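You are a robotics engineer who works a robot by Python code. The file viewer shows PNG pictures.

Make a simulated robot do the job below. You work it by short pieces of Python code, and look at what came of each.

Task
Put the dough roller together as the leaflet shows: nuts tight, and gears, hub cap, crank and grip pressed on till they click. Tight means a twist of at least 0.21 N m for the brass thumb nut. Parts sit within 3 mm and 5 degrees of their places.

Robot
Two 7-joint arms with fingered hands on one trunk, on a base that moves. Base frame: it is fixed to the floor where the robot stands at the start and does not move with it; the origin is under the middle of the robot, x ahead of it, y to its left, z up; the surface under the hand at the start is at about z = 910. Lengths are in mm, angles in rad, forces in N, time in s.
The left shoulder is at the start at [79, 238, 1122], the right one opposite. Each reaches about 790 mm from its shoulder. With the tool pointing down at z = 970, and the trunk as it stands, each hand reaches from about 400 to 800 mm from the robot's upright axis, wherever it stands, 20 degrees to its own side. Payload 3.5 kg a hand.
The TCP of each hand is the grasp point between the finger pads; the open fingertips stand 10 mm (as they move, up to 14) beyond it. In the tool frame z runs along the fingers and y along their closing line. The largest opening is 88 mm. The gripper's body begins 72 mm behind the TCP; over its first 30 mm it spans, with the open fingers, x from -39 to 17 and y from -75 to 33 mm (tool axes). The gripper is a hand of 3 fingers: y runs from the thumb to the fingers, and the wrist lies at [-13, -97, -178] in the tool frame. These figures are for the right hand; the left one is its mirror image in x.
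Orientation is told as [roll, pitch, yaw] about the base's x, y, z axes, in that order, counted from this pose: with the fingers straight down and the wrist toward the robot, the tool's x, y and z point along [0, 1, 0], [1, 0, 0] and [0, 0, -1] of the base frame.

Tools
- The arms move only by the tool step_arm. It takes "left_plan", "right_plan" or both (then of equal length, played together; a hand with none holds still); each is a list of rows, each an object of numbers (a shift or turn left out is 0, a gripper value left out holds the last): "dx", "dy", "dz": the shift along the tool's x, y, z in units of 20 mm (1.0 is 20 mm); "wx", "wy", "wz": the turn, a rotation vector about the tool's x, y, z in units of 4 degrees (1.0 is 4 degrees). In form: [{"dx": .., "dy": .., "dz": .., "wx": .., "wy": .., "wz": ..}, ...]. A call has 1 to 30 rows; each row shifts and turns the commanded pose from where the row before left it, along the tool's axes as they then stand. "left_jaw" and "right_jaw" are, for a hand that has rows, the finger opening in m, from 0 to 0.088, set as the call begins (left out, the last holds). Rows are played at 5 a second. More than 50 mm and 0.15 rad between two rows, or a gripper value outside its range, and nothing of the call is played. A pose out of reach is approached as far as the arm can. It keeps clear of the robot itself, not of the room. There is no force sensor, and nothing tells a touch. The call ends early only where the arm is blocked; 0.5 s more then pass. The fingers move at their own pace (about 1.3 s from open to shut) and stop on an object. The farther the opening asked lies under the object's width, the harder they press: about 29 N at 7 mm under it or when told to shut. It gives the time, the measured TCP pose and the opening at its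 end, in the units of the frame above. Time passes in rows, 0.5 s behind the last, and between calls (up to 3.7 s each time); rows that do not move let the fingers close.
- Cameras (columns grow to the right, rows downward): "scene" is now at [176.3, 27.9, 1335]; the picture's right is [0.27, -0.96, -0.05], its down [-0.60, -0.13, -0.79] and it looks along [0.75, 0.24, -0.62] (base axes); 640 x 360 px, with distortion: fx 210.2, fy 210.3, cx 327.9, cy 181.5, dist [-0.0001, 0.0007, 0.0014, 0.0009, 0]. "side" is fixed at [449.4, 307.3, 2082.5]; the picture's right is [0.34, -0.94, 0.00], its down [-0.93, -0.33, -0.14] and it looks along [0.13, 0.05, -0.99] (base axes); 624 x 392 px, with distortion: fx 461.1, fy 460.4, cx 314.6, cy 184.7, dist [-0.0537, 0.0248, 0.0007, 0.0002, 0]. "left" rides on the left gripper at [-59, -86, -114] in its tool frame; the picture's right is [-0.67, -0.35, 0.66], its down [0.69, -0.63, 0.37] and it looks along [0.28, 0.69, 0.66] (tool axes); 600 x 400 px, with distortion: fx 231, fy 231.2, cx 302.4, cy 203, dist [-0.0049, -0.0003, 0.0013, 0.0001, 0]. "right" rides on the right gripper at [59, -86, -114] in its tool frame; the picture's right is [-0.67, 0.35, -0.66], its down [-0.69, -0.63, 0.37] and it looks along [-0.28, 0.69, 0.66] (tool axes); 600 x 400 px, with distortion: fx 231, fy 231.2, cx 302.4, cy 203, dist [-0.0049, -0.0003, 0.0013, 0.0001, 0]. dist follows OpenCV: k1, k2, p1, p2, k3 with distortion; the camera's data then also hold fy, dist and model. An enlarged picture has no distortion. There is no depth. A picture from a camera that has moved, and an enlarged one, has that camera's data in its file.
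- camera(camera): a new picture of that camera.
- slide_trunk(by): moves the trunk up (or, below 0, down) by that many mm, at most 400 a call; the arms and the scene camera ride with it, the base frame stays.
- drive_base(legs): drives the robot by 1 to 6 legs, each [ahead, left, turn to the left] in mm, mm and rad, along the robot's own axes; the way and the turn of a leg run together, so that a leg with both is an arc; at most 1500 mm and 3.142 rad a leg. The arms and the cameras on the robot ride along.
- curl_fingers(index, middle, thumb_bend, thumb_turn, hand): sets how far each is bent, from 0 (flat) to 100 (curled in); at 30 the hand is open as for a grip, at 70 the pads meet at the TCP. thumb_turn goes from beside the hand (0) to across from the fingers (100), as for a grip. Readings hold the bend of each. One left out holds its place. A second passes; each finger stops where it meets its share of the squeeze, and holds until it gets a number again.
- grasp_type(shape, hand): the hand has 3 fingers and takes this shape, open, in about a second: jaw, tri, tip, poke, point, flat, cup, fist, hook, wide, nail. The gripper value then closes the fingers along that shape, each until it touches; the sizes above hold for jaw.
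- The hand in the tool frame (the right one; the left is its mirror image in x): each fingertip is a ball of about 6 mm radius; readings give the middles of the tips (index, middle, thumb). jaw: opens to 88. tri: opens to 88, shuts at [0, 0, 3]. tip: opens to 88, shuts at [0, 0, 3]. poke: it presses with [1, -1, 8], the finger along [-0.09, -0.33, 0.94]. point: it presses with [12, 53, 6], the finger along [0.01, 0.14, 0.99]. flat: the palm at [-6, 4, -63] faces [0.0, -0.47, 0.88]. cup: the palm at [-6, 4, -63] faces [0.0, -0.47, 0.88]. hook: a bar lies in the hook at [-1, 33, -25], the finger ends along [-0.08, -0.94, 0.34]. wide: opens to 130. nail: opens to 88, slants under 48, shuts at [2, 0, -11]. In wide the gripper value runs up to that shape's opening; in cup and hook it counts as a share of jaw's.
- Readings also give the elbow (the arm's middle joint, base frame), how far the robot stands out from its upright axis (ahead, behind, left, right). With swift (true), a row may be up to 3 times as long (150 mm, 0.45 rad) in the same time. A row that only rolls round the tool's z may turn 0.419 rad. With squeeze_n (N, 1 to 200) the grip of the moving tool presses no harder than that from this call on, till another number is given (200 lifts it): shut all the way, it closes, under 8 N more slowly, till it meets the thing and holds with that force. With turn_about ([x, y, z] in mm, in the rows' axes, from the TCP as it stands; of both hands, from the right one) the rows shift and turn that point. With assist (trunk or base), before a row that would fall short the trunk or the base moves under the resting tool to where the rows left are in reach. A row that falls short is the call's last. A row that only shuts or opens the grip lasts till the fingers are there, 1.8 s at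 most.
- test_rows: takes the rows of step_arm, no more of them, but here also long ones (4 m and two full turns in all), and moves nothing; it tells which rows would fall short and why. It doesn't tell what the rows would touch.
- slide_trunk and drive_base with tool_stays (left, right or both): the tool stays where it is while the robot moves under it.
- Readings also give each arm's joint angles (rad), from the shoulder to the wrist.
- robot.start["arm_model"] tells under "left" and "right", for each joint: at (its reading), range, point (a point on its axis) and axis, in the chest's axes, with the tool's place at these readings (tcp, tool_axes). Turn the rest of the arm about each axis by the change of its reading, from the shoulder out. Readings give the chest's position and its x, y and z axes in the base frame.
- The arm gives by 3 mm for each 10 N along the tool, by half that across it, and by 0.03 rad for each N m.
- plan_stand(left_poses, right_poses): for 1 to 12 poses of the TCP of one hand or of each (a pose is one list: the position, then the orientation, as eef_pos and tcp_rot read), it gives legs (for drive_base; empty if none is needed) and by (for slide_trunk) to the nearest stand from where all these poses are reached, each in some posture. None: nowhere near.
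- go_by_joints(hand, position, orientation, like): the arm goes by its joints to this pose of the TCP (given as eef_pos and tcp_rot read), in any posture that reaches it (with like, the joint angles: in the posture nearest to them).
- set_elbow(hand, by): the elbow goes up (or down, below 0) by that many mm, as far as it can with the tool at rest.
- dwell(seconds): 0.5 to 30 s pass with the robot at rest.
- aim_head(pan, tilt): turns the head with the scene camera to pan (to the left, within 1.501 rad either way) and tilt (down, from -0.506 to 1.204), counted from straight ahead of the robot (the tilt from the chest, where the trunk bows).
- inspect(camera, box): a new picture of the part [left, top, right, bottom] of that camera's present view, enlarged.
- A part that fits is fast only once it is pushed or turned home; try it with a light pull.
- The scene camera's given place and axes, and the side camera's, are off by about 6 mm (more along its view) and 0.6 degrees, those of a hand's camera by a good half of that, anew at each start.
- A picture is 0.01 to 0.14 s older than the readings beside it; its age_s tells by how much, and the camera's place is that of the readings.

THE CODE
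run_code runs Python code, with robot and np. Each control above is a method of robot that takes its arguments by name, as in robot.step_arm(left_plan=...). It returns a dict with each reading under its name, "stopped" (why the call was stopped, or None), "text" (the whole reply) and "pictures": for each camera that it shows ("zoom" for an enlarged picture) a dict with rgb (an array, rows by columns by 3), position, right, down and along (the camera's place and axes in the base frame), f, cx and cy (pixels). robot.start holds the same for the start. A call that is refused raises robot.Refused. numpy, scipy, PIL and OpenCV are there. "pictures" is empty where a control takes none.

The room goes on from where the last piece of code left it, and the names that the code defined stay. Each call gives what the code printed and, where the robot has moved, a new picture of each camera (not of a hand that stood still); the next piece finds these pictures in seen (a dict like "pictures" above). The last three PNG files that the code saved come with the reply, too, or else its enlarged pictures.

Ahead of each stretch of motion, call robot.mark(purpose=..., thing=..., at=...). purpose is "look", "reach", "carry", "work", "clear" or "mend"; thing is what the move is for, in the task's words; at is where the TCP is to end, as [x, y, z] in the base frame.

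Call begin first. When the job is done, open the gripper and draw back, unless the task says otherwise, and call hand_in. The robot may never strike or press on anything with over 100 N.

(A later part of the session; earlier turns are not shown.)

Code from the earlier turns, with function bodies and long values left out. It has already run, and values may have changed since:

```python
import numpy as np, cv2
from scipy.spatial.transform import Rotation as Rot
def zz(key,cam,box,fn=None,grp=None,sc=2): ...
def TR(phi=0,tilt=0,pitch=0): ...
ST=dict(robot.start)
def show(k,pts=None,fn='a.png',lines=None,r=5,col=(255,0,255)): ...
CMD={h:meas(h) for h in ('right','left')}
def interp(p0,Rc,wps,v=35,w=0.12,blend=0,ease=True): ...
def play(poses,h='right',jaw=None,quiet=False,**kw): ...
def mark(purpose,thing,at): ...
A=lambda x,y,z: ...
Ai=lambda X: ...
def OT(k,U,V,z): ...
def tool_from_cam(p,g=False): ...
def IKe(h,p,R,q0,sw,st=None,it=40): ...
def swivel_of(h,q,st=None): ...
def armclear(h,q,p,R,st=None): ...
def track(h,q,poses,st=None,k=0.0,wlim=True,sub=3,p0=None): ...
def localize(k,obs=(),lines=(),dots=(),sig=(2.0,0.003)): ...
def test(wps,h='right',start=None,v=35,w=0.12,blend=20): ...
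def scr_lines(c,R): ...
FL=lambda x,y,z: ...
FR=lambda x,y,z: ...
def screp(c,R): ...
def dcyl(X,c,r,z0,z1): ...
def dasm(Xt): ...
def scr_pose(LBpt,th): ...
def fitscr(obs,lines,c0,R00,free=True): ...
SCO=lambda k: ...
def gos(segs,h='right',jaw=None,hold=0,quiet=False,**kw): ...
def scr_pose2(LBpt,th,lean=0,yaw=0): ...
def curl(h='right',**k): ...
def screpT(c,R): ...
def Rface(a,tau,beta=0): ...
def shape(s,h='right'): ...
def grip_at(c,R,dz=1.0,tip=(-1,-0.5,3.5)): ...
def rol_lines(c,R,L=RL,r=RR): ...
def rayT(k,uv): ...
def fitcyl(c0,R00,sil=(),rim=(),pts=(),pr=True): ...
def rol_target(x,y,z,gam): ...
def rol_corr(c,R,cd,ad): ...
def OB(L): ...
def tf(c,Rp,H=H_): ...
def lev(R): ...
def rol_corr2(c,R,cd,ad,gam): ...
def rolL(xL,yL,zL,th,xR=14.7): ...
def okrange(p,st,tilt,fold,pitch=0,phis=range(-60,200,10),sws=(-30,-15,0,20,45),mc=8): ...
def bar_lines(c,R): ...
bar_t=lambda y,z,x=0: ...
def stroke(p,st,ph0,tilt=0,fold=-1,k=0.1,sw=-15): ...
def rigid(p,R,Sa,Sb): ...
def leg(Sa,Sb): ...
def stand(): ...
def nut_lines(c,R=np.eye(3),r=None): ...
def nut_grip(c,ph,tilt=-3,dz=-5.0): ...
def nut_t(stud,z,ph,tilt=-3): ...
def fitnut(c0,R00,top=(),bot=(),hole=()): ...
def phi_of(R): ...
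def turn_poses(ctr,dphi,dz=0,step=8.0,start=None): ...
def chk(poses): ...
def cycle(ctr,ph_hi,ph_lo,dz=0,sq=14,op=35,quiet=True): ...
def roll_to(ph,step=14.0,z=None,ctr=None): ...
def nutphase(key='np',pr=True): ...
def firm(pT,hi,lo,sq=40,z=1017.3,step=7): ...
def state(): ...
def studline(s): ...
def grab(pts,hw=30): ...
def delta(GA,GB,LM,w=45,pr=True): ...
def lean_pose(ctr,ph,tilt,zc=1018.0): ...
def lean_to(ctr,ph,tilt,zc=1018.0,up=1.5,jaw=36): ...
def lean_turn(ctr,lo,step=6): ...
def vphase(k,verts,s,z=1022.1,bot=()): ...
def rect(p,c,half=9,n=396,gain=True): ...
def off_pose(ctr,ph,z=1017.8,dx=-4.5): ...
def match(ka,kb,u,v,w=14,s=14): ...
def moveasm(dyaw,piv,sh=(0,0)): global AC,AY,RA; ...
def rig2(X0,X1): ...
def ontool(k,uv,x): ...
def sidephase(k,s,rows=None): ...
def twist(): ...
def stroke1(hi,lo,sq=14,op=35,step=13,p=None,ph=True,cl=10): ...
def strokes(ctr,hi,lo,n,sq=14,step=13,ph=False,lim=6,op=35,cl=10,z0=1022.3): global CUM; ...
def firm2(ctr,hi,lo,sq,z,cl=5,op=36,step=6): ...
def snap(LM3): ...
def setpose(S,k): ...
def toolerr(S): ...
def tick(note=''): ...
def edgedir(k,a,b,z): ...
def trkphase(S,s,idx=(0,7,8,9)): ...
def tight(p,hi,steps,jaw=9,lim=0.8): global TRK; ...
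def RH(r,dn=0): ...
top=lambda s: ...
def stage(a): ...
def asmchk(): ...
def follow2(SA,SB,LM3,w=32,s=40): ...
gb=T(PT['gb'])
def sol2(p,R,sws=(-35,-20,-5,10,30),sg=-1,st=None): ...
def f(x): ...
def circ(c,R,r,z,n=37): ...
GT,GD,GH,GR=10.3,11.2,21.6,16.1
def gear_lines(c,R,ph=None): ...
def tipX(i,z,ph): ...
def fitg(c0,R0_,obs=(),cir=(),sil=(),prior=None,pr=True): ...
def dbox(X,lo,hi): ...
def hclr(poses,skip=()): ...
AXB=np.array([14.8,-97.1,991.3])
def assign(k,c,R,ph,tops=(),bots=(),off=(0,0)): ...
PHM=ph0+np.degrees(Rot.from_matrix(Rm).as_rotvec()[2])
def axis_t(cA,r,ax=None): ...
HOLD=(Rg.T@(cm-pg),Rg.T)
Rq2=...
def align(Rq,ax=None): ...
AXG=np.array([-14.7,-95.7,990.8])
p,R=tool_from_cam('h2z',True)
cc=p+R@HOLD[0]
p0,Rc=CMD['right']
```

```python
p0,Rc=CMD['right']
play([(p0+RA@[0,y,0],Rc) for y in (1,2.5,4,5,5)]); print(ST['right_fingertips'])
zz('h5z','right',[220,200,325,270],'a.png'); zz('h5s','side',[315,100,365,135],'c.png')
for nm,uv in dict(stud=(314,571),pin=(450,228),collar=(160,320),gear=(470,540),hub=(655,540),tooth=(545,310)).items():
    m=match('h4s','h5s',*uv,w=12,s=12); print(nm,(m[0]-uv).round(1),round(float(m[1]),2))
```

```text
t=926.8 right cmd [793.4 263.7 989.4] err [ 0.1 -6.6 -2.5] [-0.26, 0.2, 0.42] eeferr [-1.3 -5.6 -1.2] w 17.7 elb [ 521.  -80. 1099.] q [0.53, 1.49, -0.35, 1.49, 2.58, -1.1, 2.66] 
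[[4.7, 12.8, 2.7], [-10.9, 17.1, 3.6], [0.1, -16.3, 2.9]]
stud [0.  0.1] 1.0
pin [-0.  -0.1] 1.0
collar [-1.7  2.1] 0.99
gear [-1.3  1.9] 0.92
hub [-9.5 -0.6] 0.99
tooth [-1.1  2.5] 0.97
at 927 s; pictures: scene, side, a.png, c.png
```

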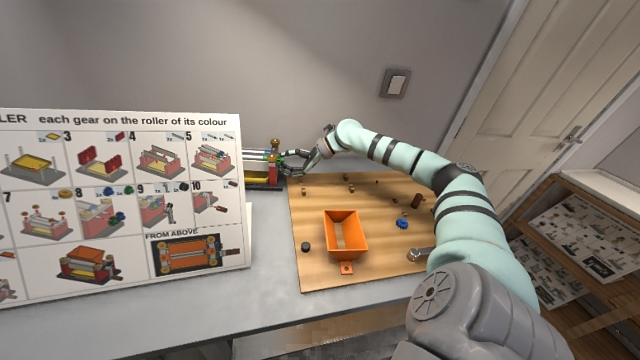

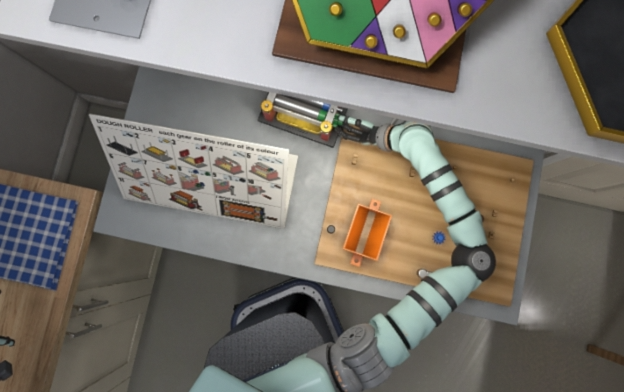

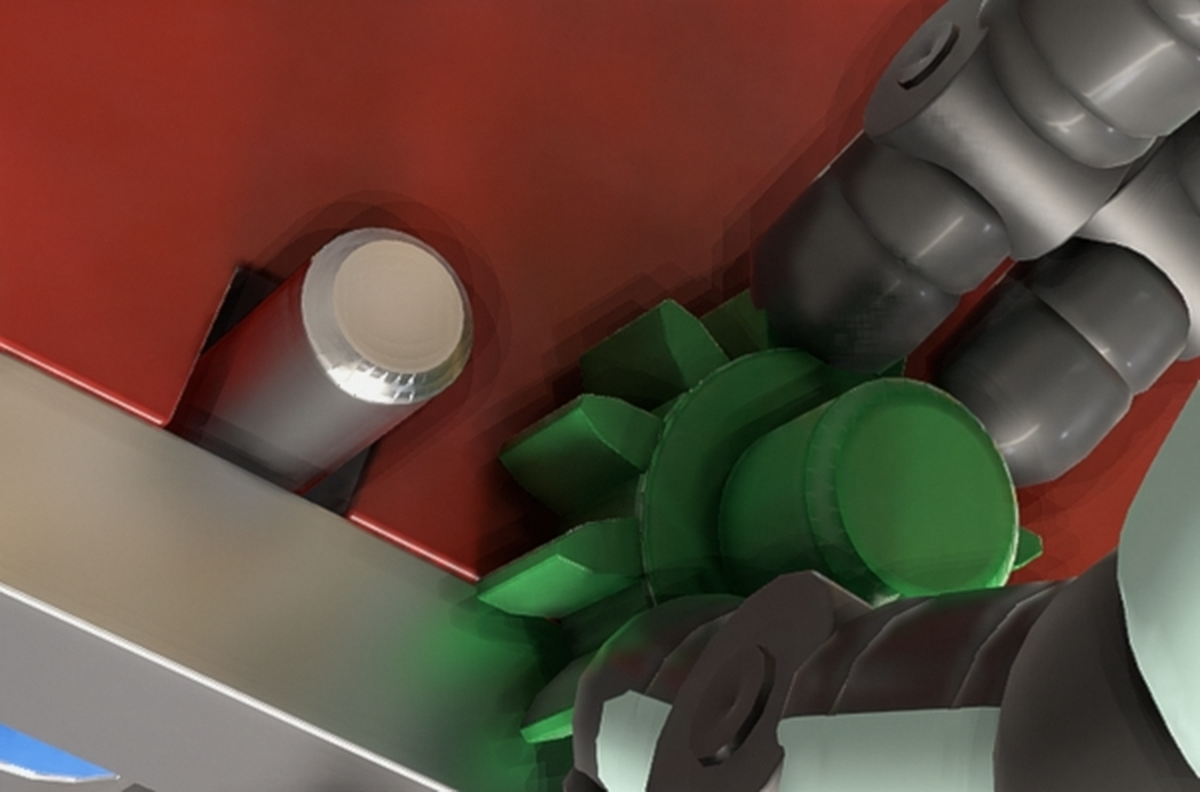

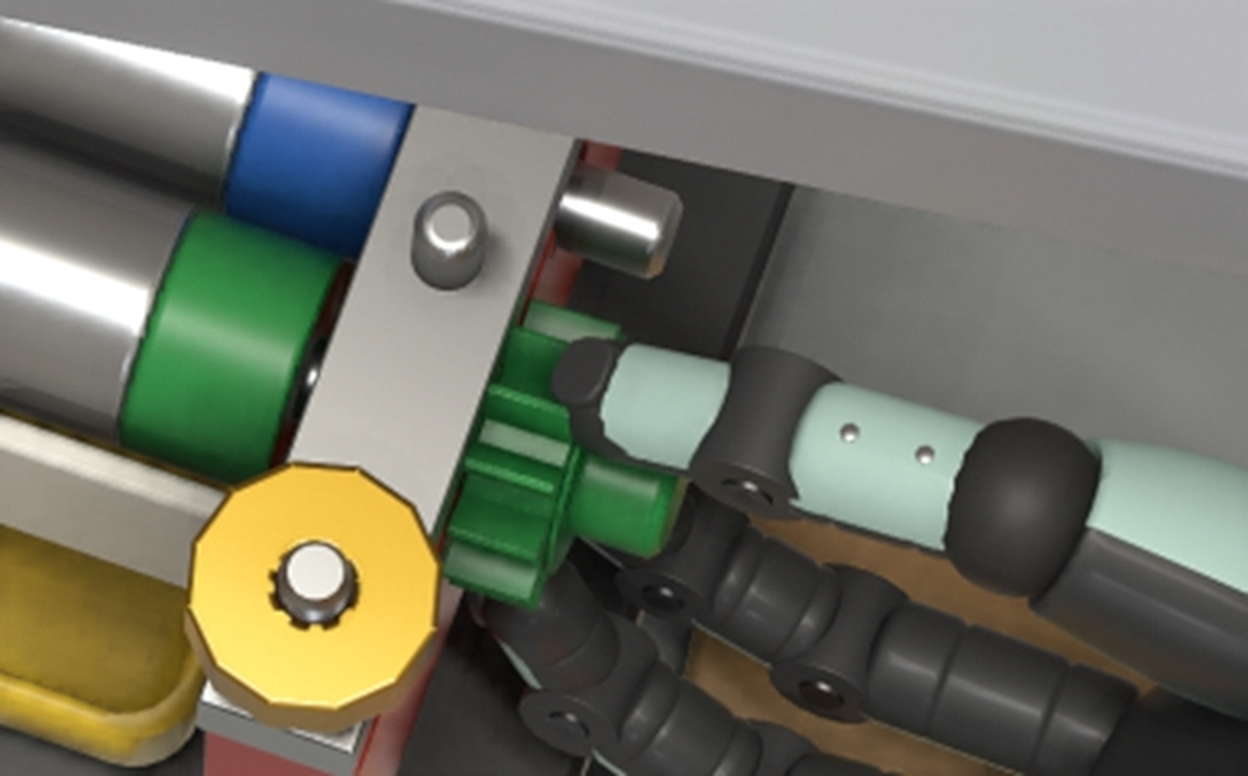

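```python
def smove(a,b,pts=dict(stud=(314,571),collar=(160,320),hub=(650,540),teeth=(500,545),blue=(660,225))):
    out={}
    for nm,uv in pts.items():
        try:
            m=match(a,b,*uv,w=12,s=16); d=Ai(OT(b,*m[0],991))-Ai(OT(a,*uv,991)); out[nm]=(d[:2].round(2).tolist(),round(float(m[1]),2))
        except Exception as e: out[nm]=None
    print(out)
p0,Rc=CMD['right']
play([(p0+RA@[0,y,0],Rc) for y in (1,2.2,2.2)]); print(ST['right_fingertips'])
zz('h6z','right',[220,200,325,270],'a.png'); zz('h6s','side',[315,100,365,135],'c.png'); smove('h5s','h6s')
```

```text
t=927.6 right cmd [793.7 265.9 989.4] err [-0.6 -7.3 -1.2] [-0.26, 0.3, 0.35] eeferr [-2.3 -7.5 -1.6] w 17.8 elb [ 520.  -81. 1099.] q [0.54, 1.49, -0.36, 1.49, 2.57, -1.1, 2.67] 
[[4.7, 12.8, 2.7], [-10.9, 17.1, 3.6], [0.1, -16.3, 2.9]]
{'stud': ([-0.01, -0.0], 1.0), 'collar': ([0.09, -0.46], 1.0), 'hub': ([-0.34, 0.61], 0.97), 'teeth': ([0.13, -0.24], 0.94), 'blue': ([0.0, 0.01], 1.0)}
at 928 s; pictures: scene, side, a.png, c.png
```

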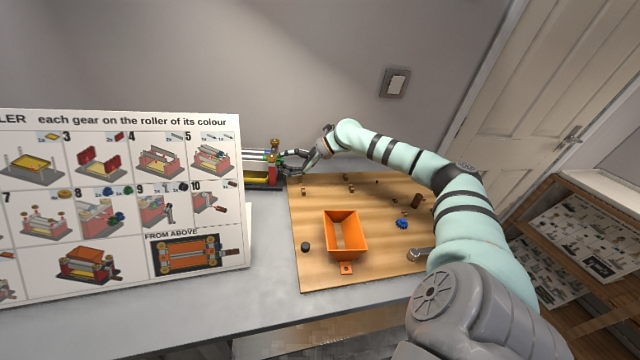

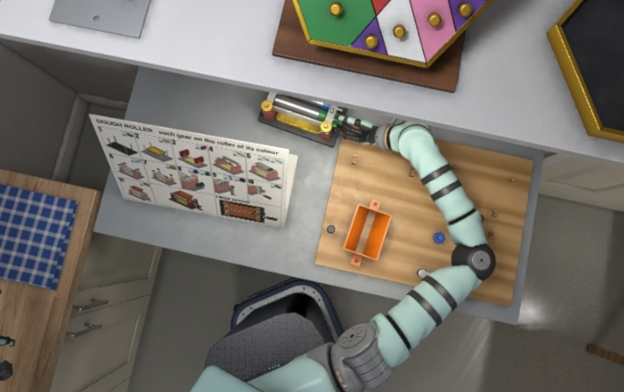

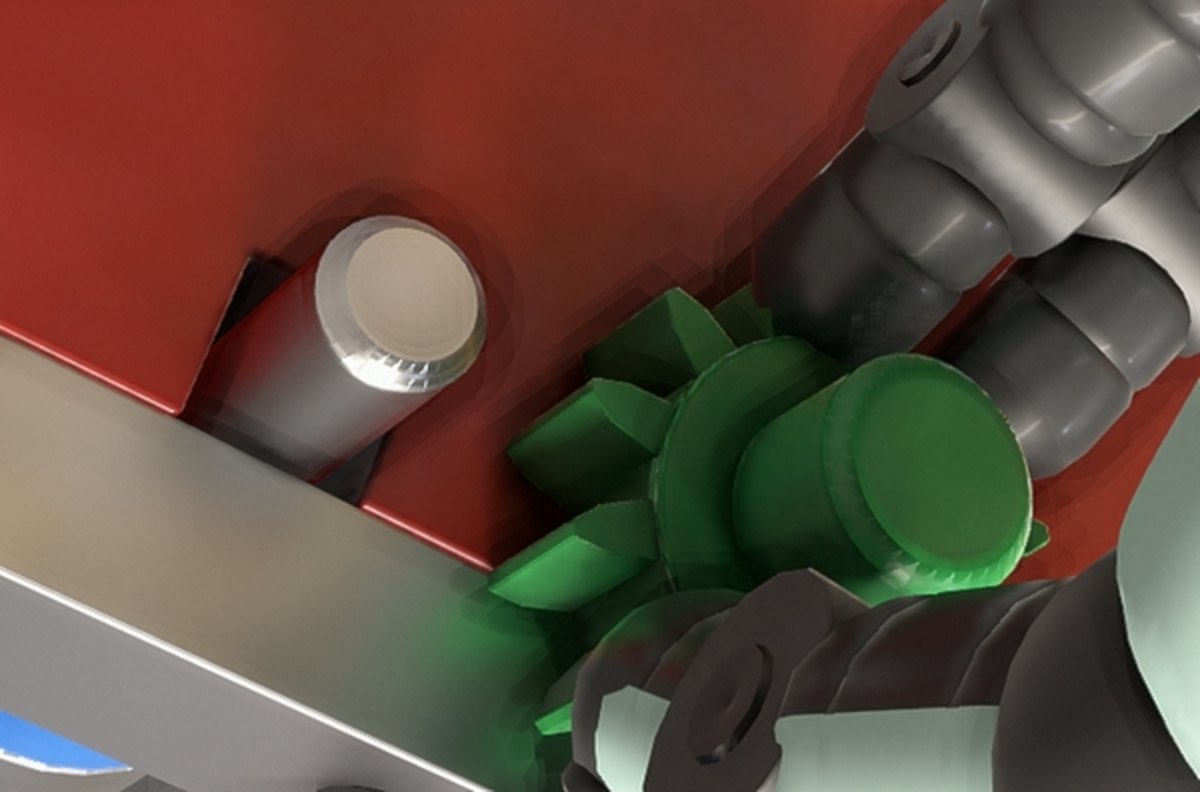

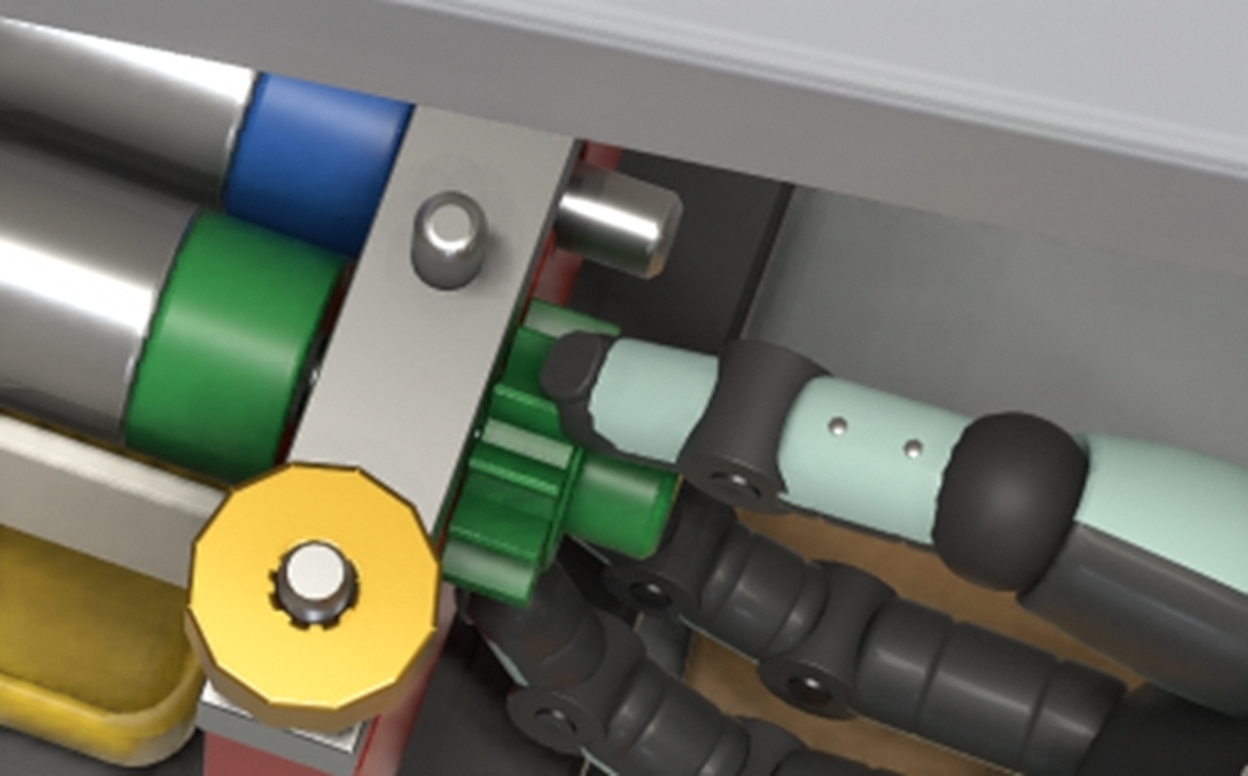

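```python
p0,Rc=CMD['right']
play([(p0+RA@[0,-y,0],Rc) for y in (2,4.5,7,8.5,9.5,9.5)]); print(ST['right_fingertips'])
zz('h7z','right',[220,200,325,270],'a.png'); zz('h7s','side',[315,100,365,135],'c.png'); smove('h6s','h7s')
```

```text
t=928.9 right cmd [792.4 256.5 989.4] err [-0.1 -1.1 -0.6] [-0.24, 0.2, 0.45] eeferr [-0.9 -1.5 -0.5] w 18.9 elb [ 522.  -88. 1102.] q [0.51, 1.51, -0.34, 1.5, 2.6, -1.11, 2.65] 
[[4.7, 12.8, 2.7], [-8.8, 18.2, 4.4], [0.2, -16.2, 2.6]]
{'stud': ([-0.01, -0.0], 1.0), 'collar': ([0.15, -1.85], 1.0), 'hub': ([0.45, -1.77], 0.98), 'teeth': ([0.27, -0.68], 0.99), 'blue': ([0.03, -0.02], 1.0)}
at 929 s; pictures: scene, right, side, a.png, c.png
```

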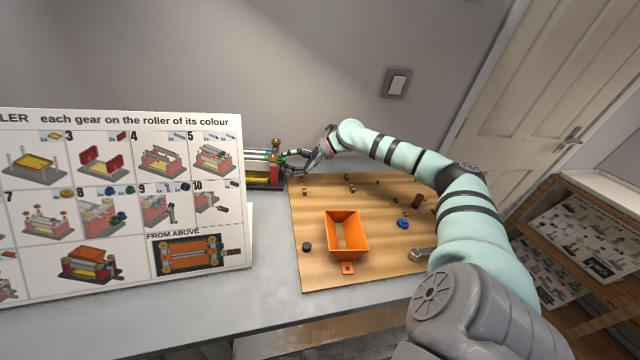

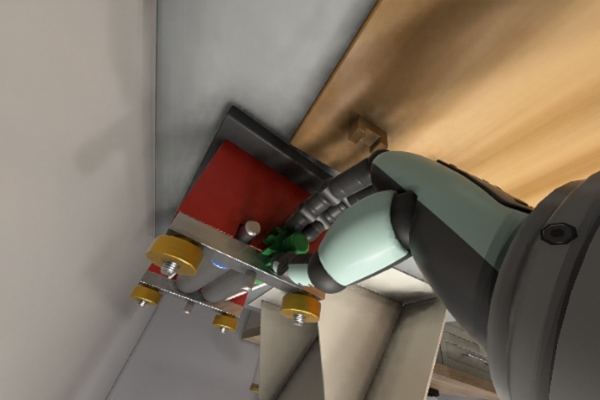

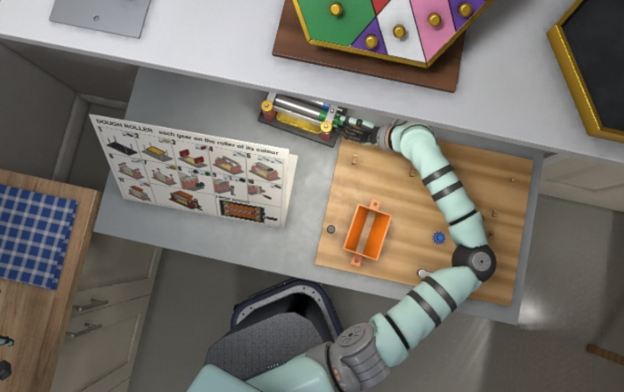

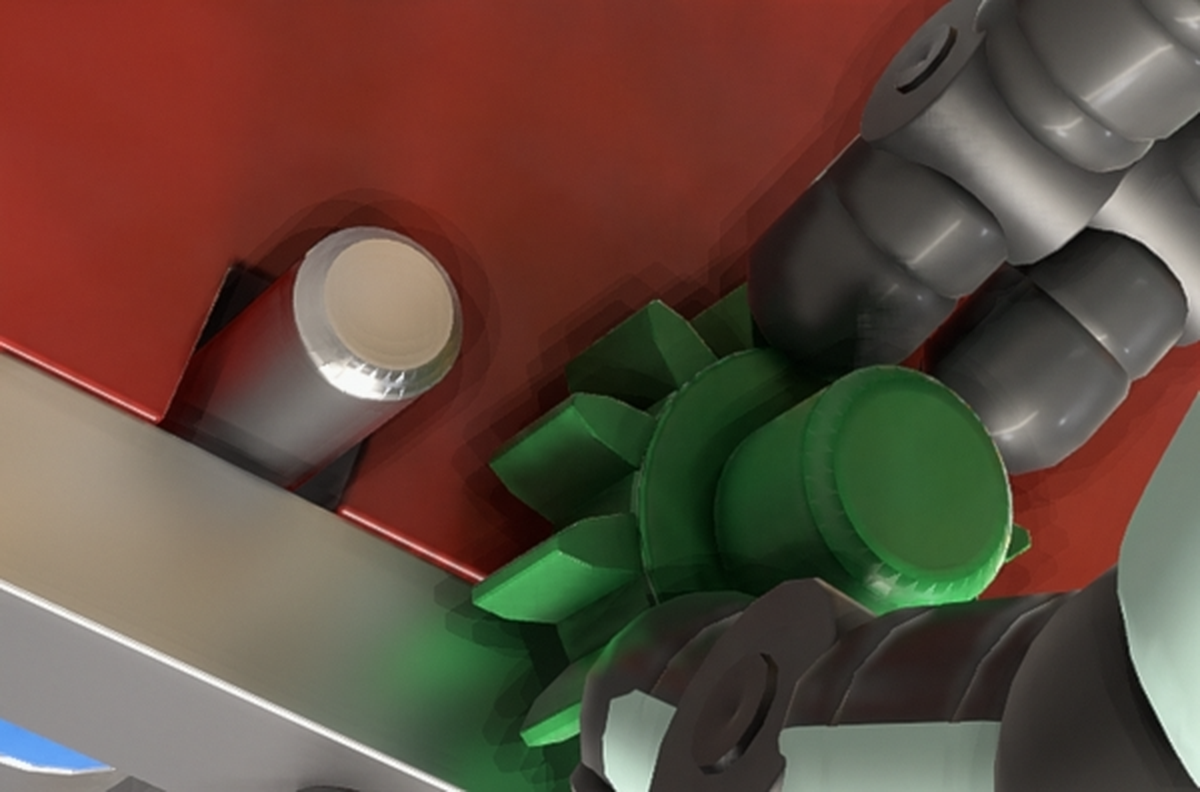

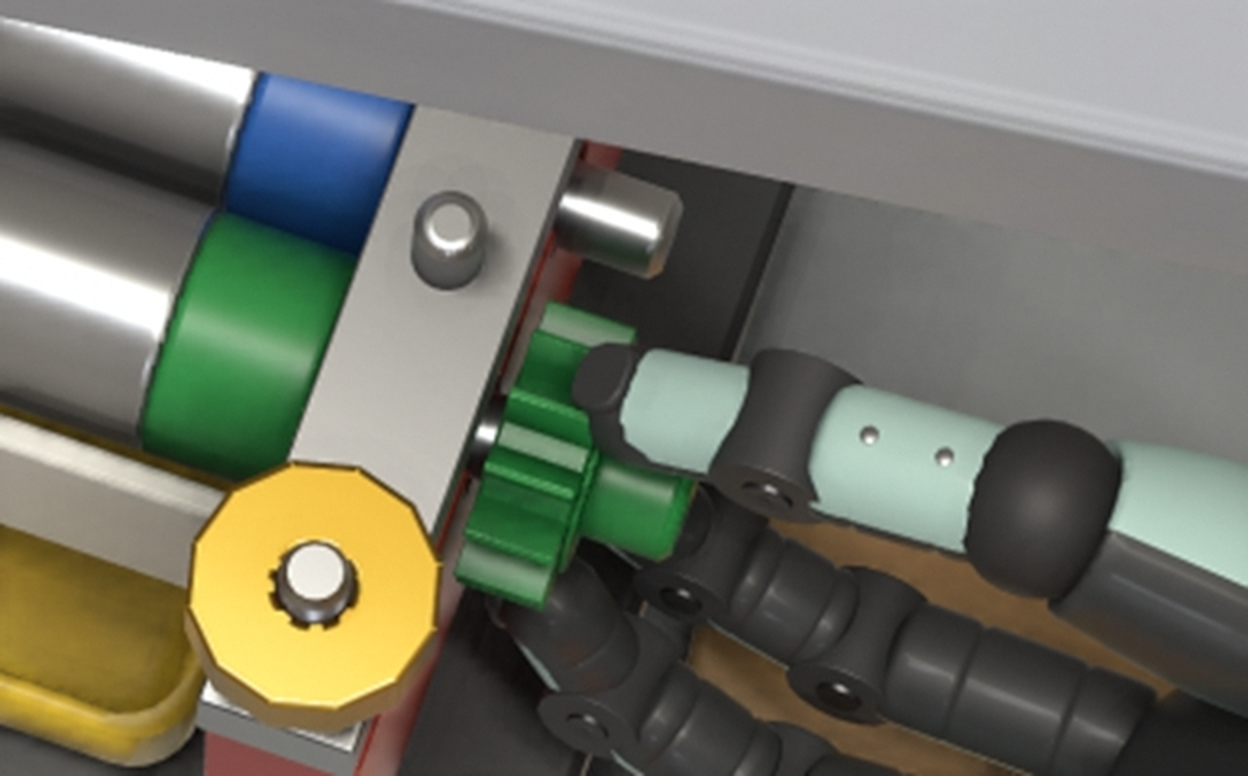

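```python
p0,Rc=CMD['right']
play([(p0+RA@[0,-y,0],Rc) for y in (1.5,3,3)]); print(ST['right_fingertips'])
zz('h8z','right',[220,200,325,270],'a.png'); zz('h8s','side',[315,100,365,135],'c.png'); smove('h7s','h8s',dict(stud=(314,571),collar=(180,330),hub=(665,545),teeth=(470,560)))
```

```text
t=929.8 right cmd [792.  253.5 989.4] err [ 1.1 -1.   0.2] [-0.42, 0.35, 0.48] eeferr [-0.4 -0.6  0.4] w 16.4 elb [ 517.  -86. 1102.] q [0.5, 1.51, -0.33, 1.5, 2.6, -1.11, 2.64] 
[[4.3, 11.5, 3.1], [-10.1, 17.3, 3.8], [0.3, -15.7, 3.2]]
{'stud': ([-0.01, -0.0], 1.0), 'collar': ([-0.05, -0.03], 1.0), 'hub': ([-0.45, -0.0], 0.94), 'teeth': ([-0.09, 0.03], 0.98)}
at 930 s; pictures: scene, side, a.png, c.png
```

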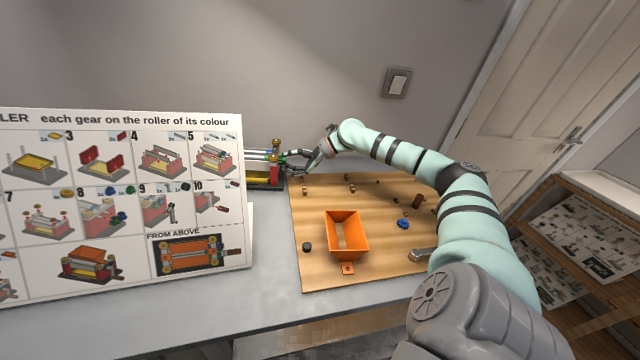

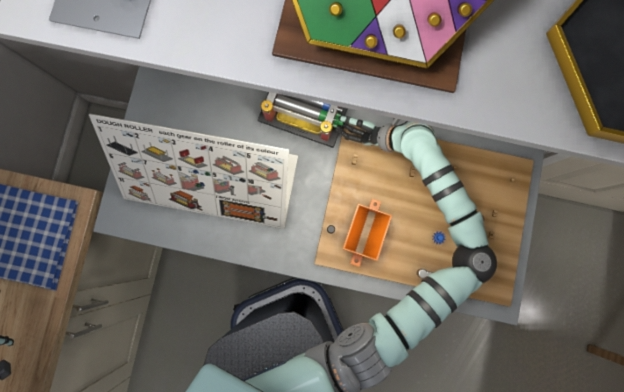

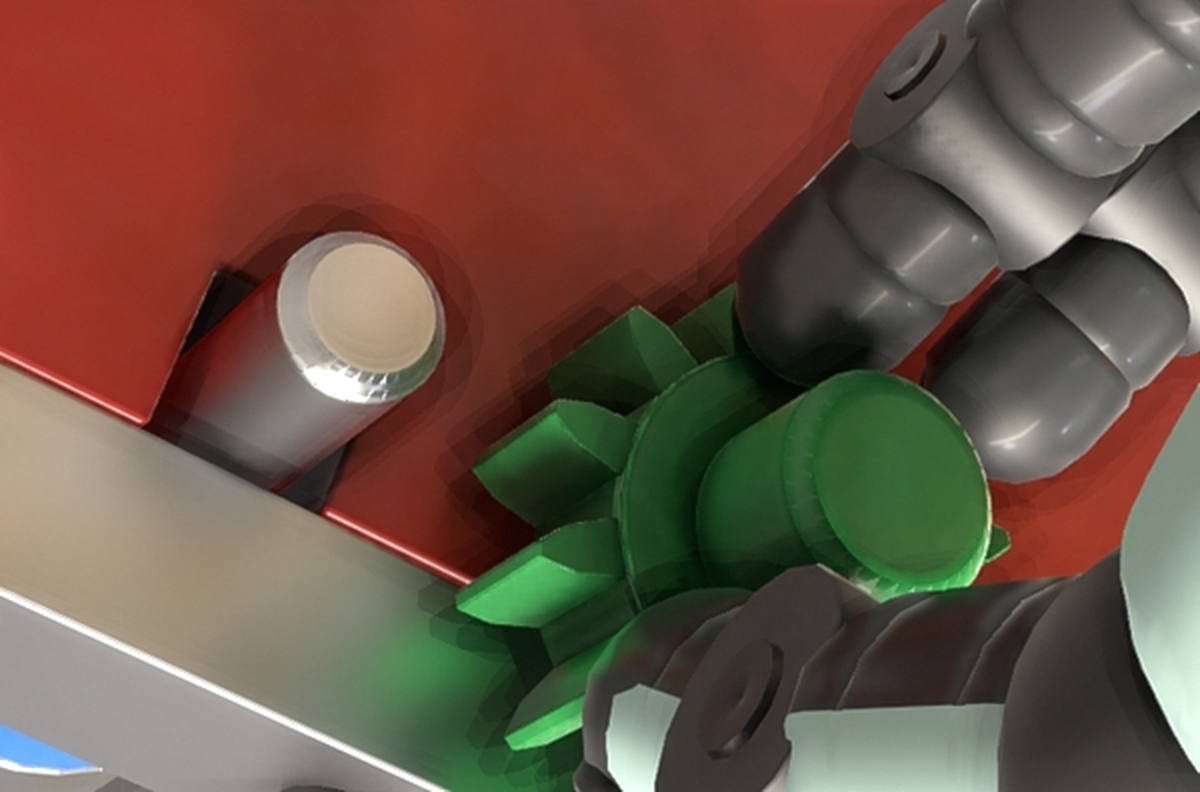

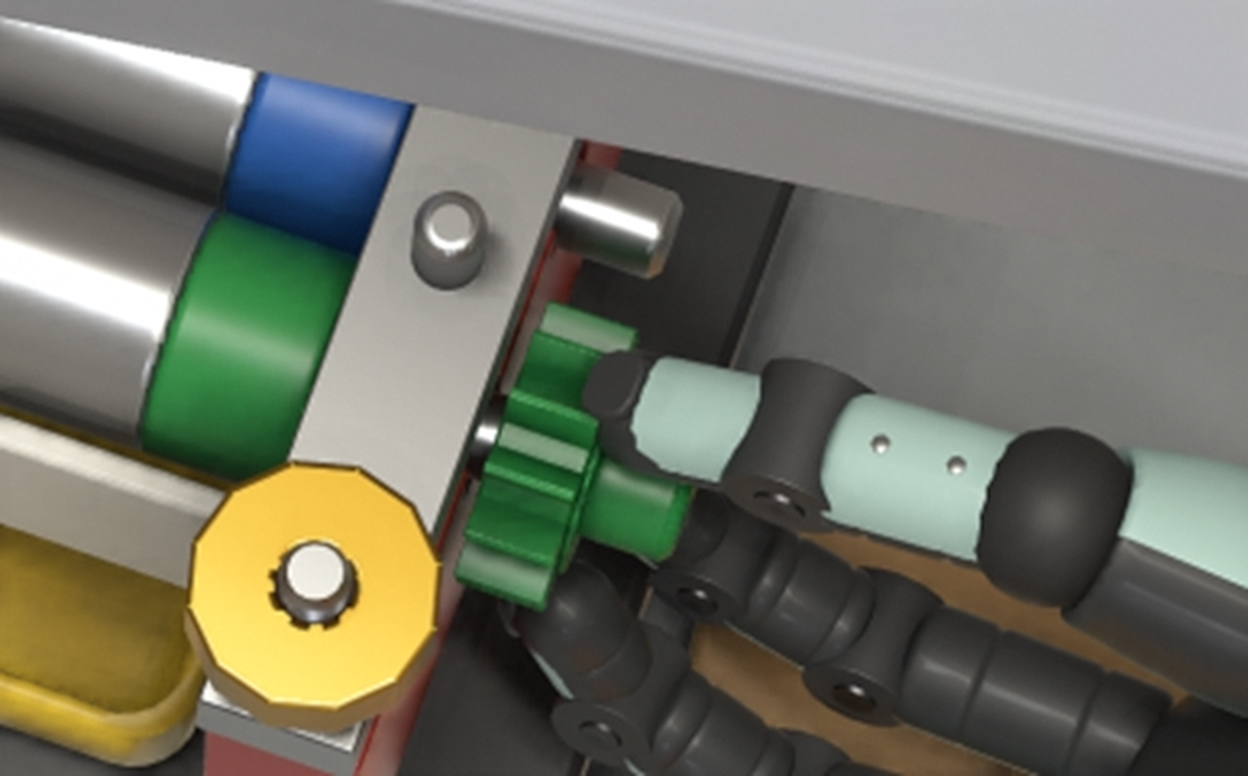

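```python
zz('b0','side',[422,225,456,250],'a.png'); zz('b1','scene',[388,208,420,236],'b.png')
print(swivel_of('right',np.array(ST['right_joint angles']),None))
qn=np.array(ST['right_joint angles']); p0,Rc=CMD['right']
for ph in (30,60):
  for dsw in (0,-10):
    qs,_=IKe('right',p0,Rc,qn,swivel_of('right',qn,None)+dsw)
    wp=[(p0+RA@[0,-16,5],Rc),(p0+RA@[-10,-55,22],Rc@Rot.from_rotvec(0.15*Rot.from_matrix(Rc.T@TR(ph)).as_rotvec()).as_matrix()),(gb+[10,10,45],TR(ph)),(gb+[0,0,22],TR(ph))]
    for k in (0,0.1):
        ps=interp(p0,Rc,wp,v=35,w=0.13,blend=20); Q,E=track('right',qs,ps,k=k)
        print(ph,dsw,k,Q[-1].round(2).tolist(),'sw',round(swivel_of('right',Q[-1],None)),'maxq2',Q[:,1].max().round(2),'clr',round(min(armclear('right',q_,*p_) for q_,p_ in zip(Q,ps))),E.max().round(3))
```

```text
-0.7467053751505858
30 0 0 [-0.44, 0.72, 1.28, 2.27, 2.1, -2.07, 0.58] sw -45 maxq2 1.76 clr 27 0.0
30 0 0.1 [-0.47, 0.72, 1.27, 2.27, 2.08, -2.03, 0.56] sw -43 maxq2 1.64 clr 26 0.0
30 -10 0 [-0.3, 0.68, 1.31, 2.27, 2.18, -2.31, 0.7] sw -54 maxq2 1.54 clr -11 0.0
30 -10 0.1 [-0.46, 0.72, 1.28, 2.27, 2.09, -2.05, 0.57] sw -44 maxq2 1.54 clr 22 0.0
60 0 0 [-0.37, 0.79, 1.26, 2.07, 2.48, -2.3, 0.23] sw -47 maxq2 1.6 clr -7 0.0
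60 0 0.1 [-0.46, 0.82, 1.24, 2.07, 2.43, -2.14, 0.13] sw -41 maxq2 1.54 clr 7 0.0
60 -10 0 [-0.25, 0.76, 1.28, 2.07, 2.59, -2.53, 0.41] sw -55 maxq2 1.44 clr -43 0.0
60 -10 0.1 [-0.45, 0.82, 1.24, 2.07, 2.43, -2.15, 0.14] sw -42 maxq2 1.43 clr 4 0.0
at 930 s; pictures: a.png, b.png
```

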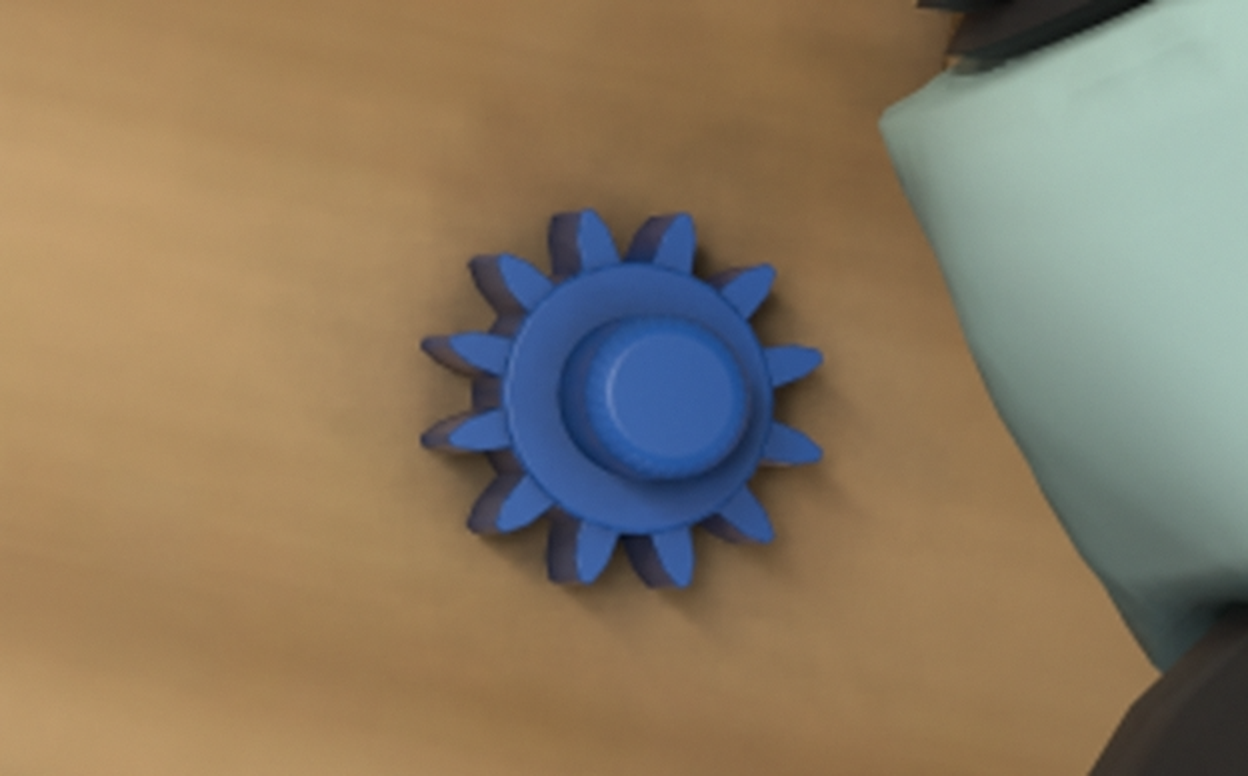

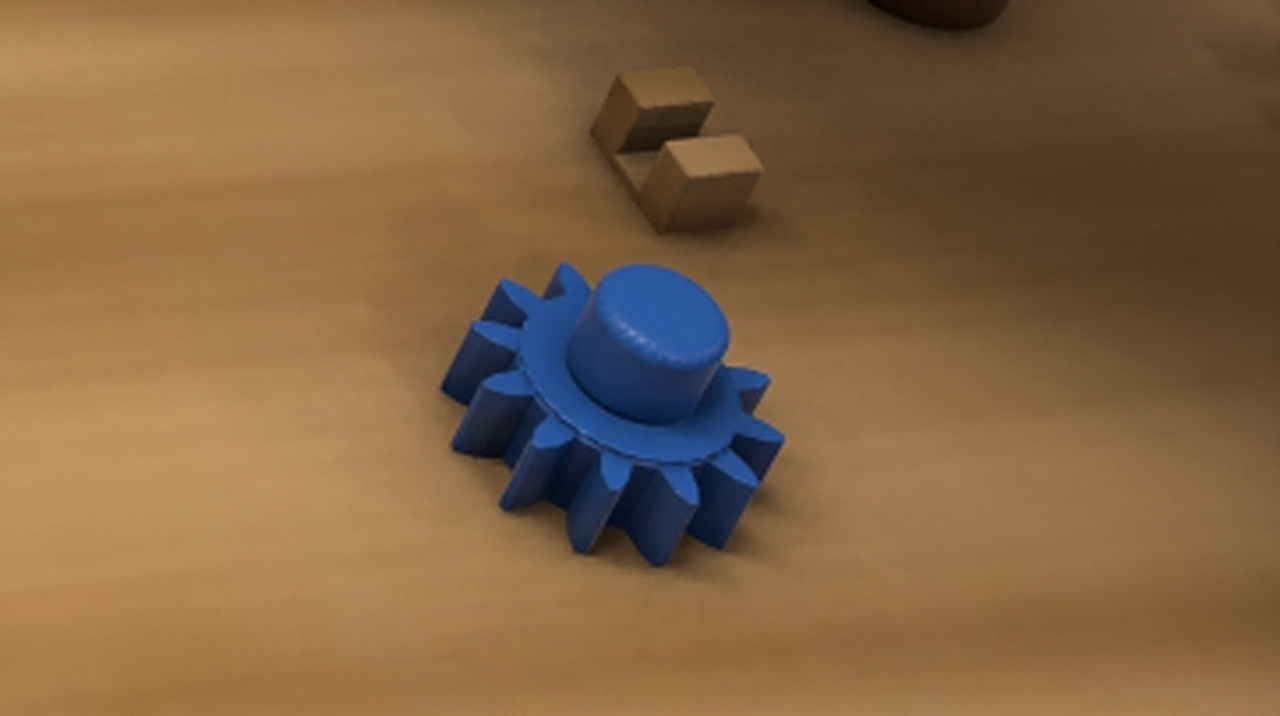

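```python
tp=[(683,215),(771,267),(822,358),(821,456),(769,541),(683,587),(588,582),(499,527),(448,440),(449,341),(503,257),(589,211)]
c0=OT('b0',670,395,919.7+GH); ph0=np.degrees(np.arctan2(*(OT('b0',*tp[0],919.7+GT)-c0)[1::-1]))
cb,Rm=fitg(c0-[0,0,GH],np.eye(3),[('b0',t,tipX(i,GT,ph0)) for i,t in enumerate(tp)]+[('b0',(670,395),[0,0,GH])],prior=[3,3,.1,.3,.3,5]); PHB=ph0+np.degrees(Rot.from_matrix(Rm).as_rotvec()[2]); print(cb,PHB)
mark('clear','green gear',p0+RA@[0,-24,8])
play([(p0,Rc)]*2+[(p0+RA@[0,-y,z],Rc) for y,z in ((4,1),(12,4),(20,8))],jaw=41,squeeze_n=10)
zz('h9z','right',[190,190,310,270],'a.png'); zz('h9s','side',[315,100,365,135],'c.png'); zz('h9','right',[90,110,390,310],'b.png')
```

```text
fit [569.7 -46.1 919.8] [-0.92, -0.06, -0.65] sd [0.05, 0.06, 0.1, 0.22, 0.23, 0.09] res [ 2.  3. -1.  4. -4. -1. -3. -1. -1. -3.  0. -4. -3. -3.  2. -1.  5. -1.  4.  1. -0.  2. -1.  3. -1.  0. -0. -0.  1. -3. -0. -0.]
[569.7 -46.1 919.8] -5.28874459739046
t=931.9 right cmd [789.4 233.7 997.4] err [ 1.4 -3.2 -0.7] [-0.42, 0.29, 0.47] eeferr [ 0.1 -2.5 -0.9] w 40.2 elb [ 512.  -93. 1115.] q [0.42, 1.56, -0.28, 1.49, 2.68, -1.13, 2.6]
at 932 s; pictures: scene, right, side, a.png, c.png, b.png
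```

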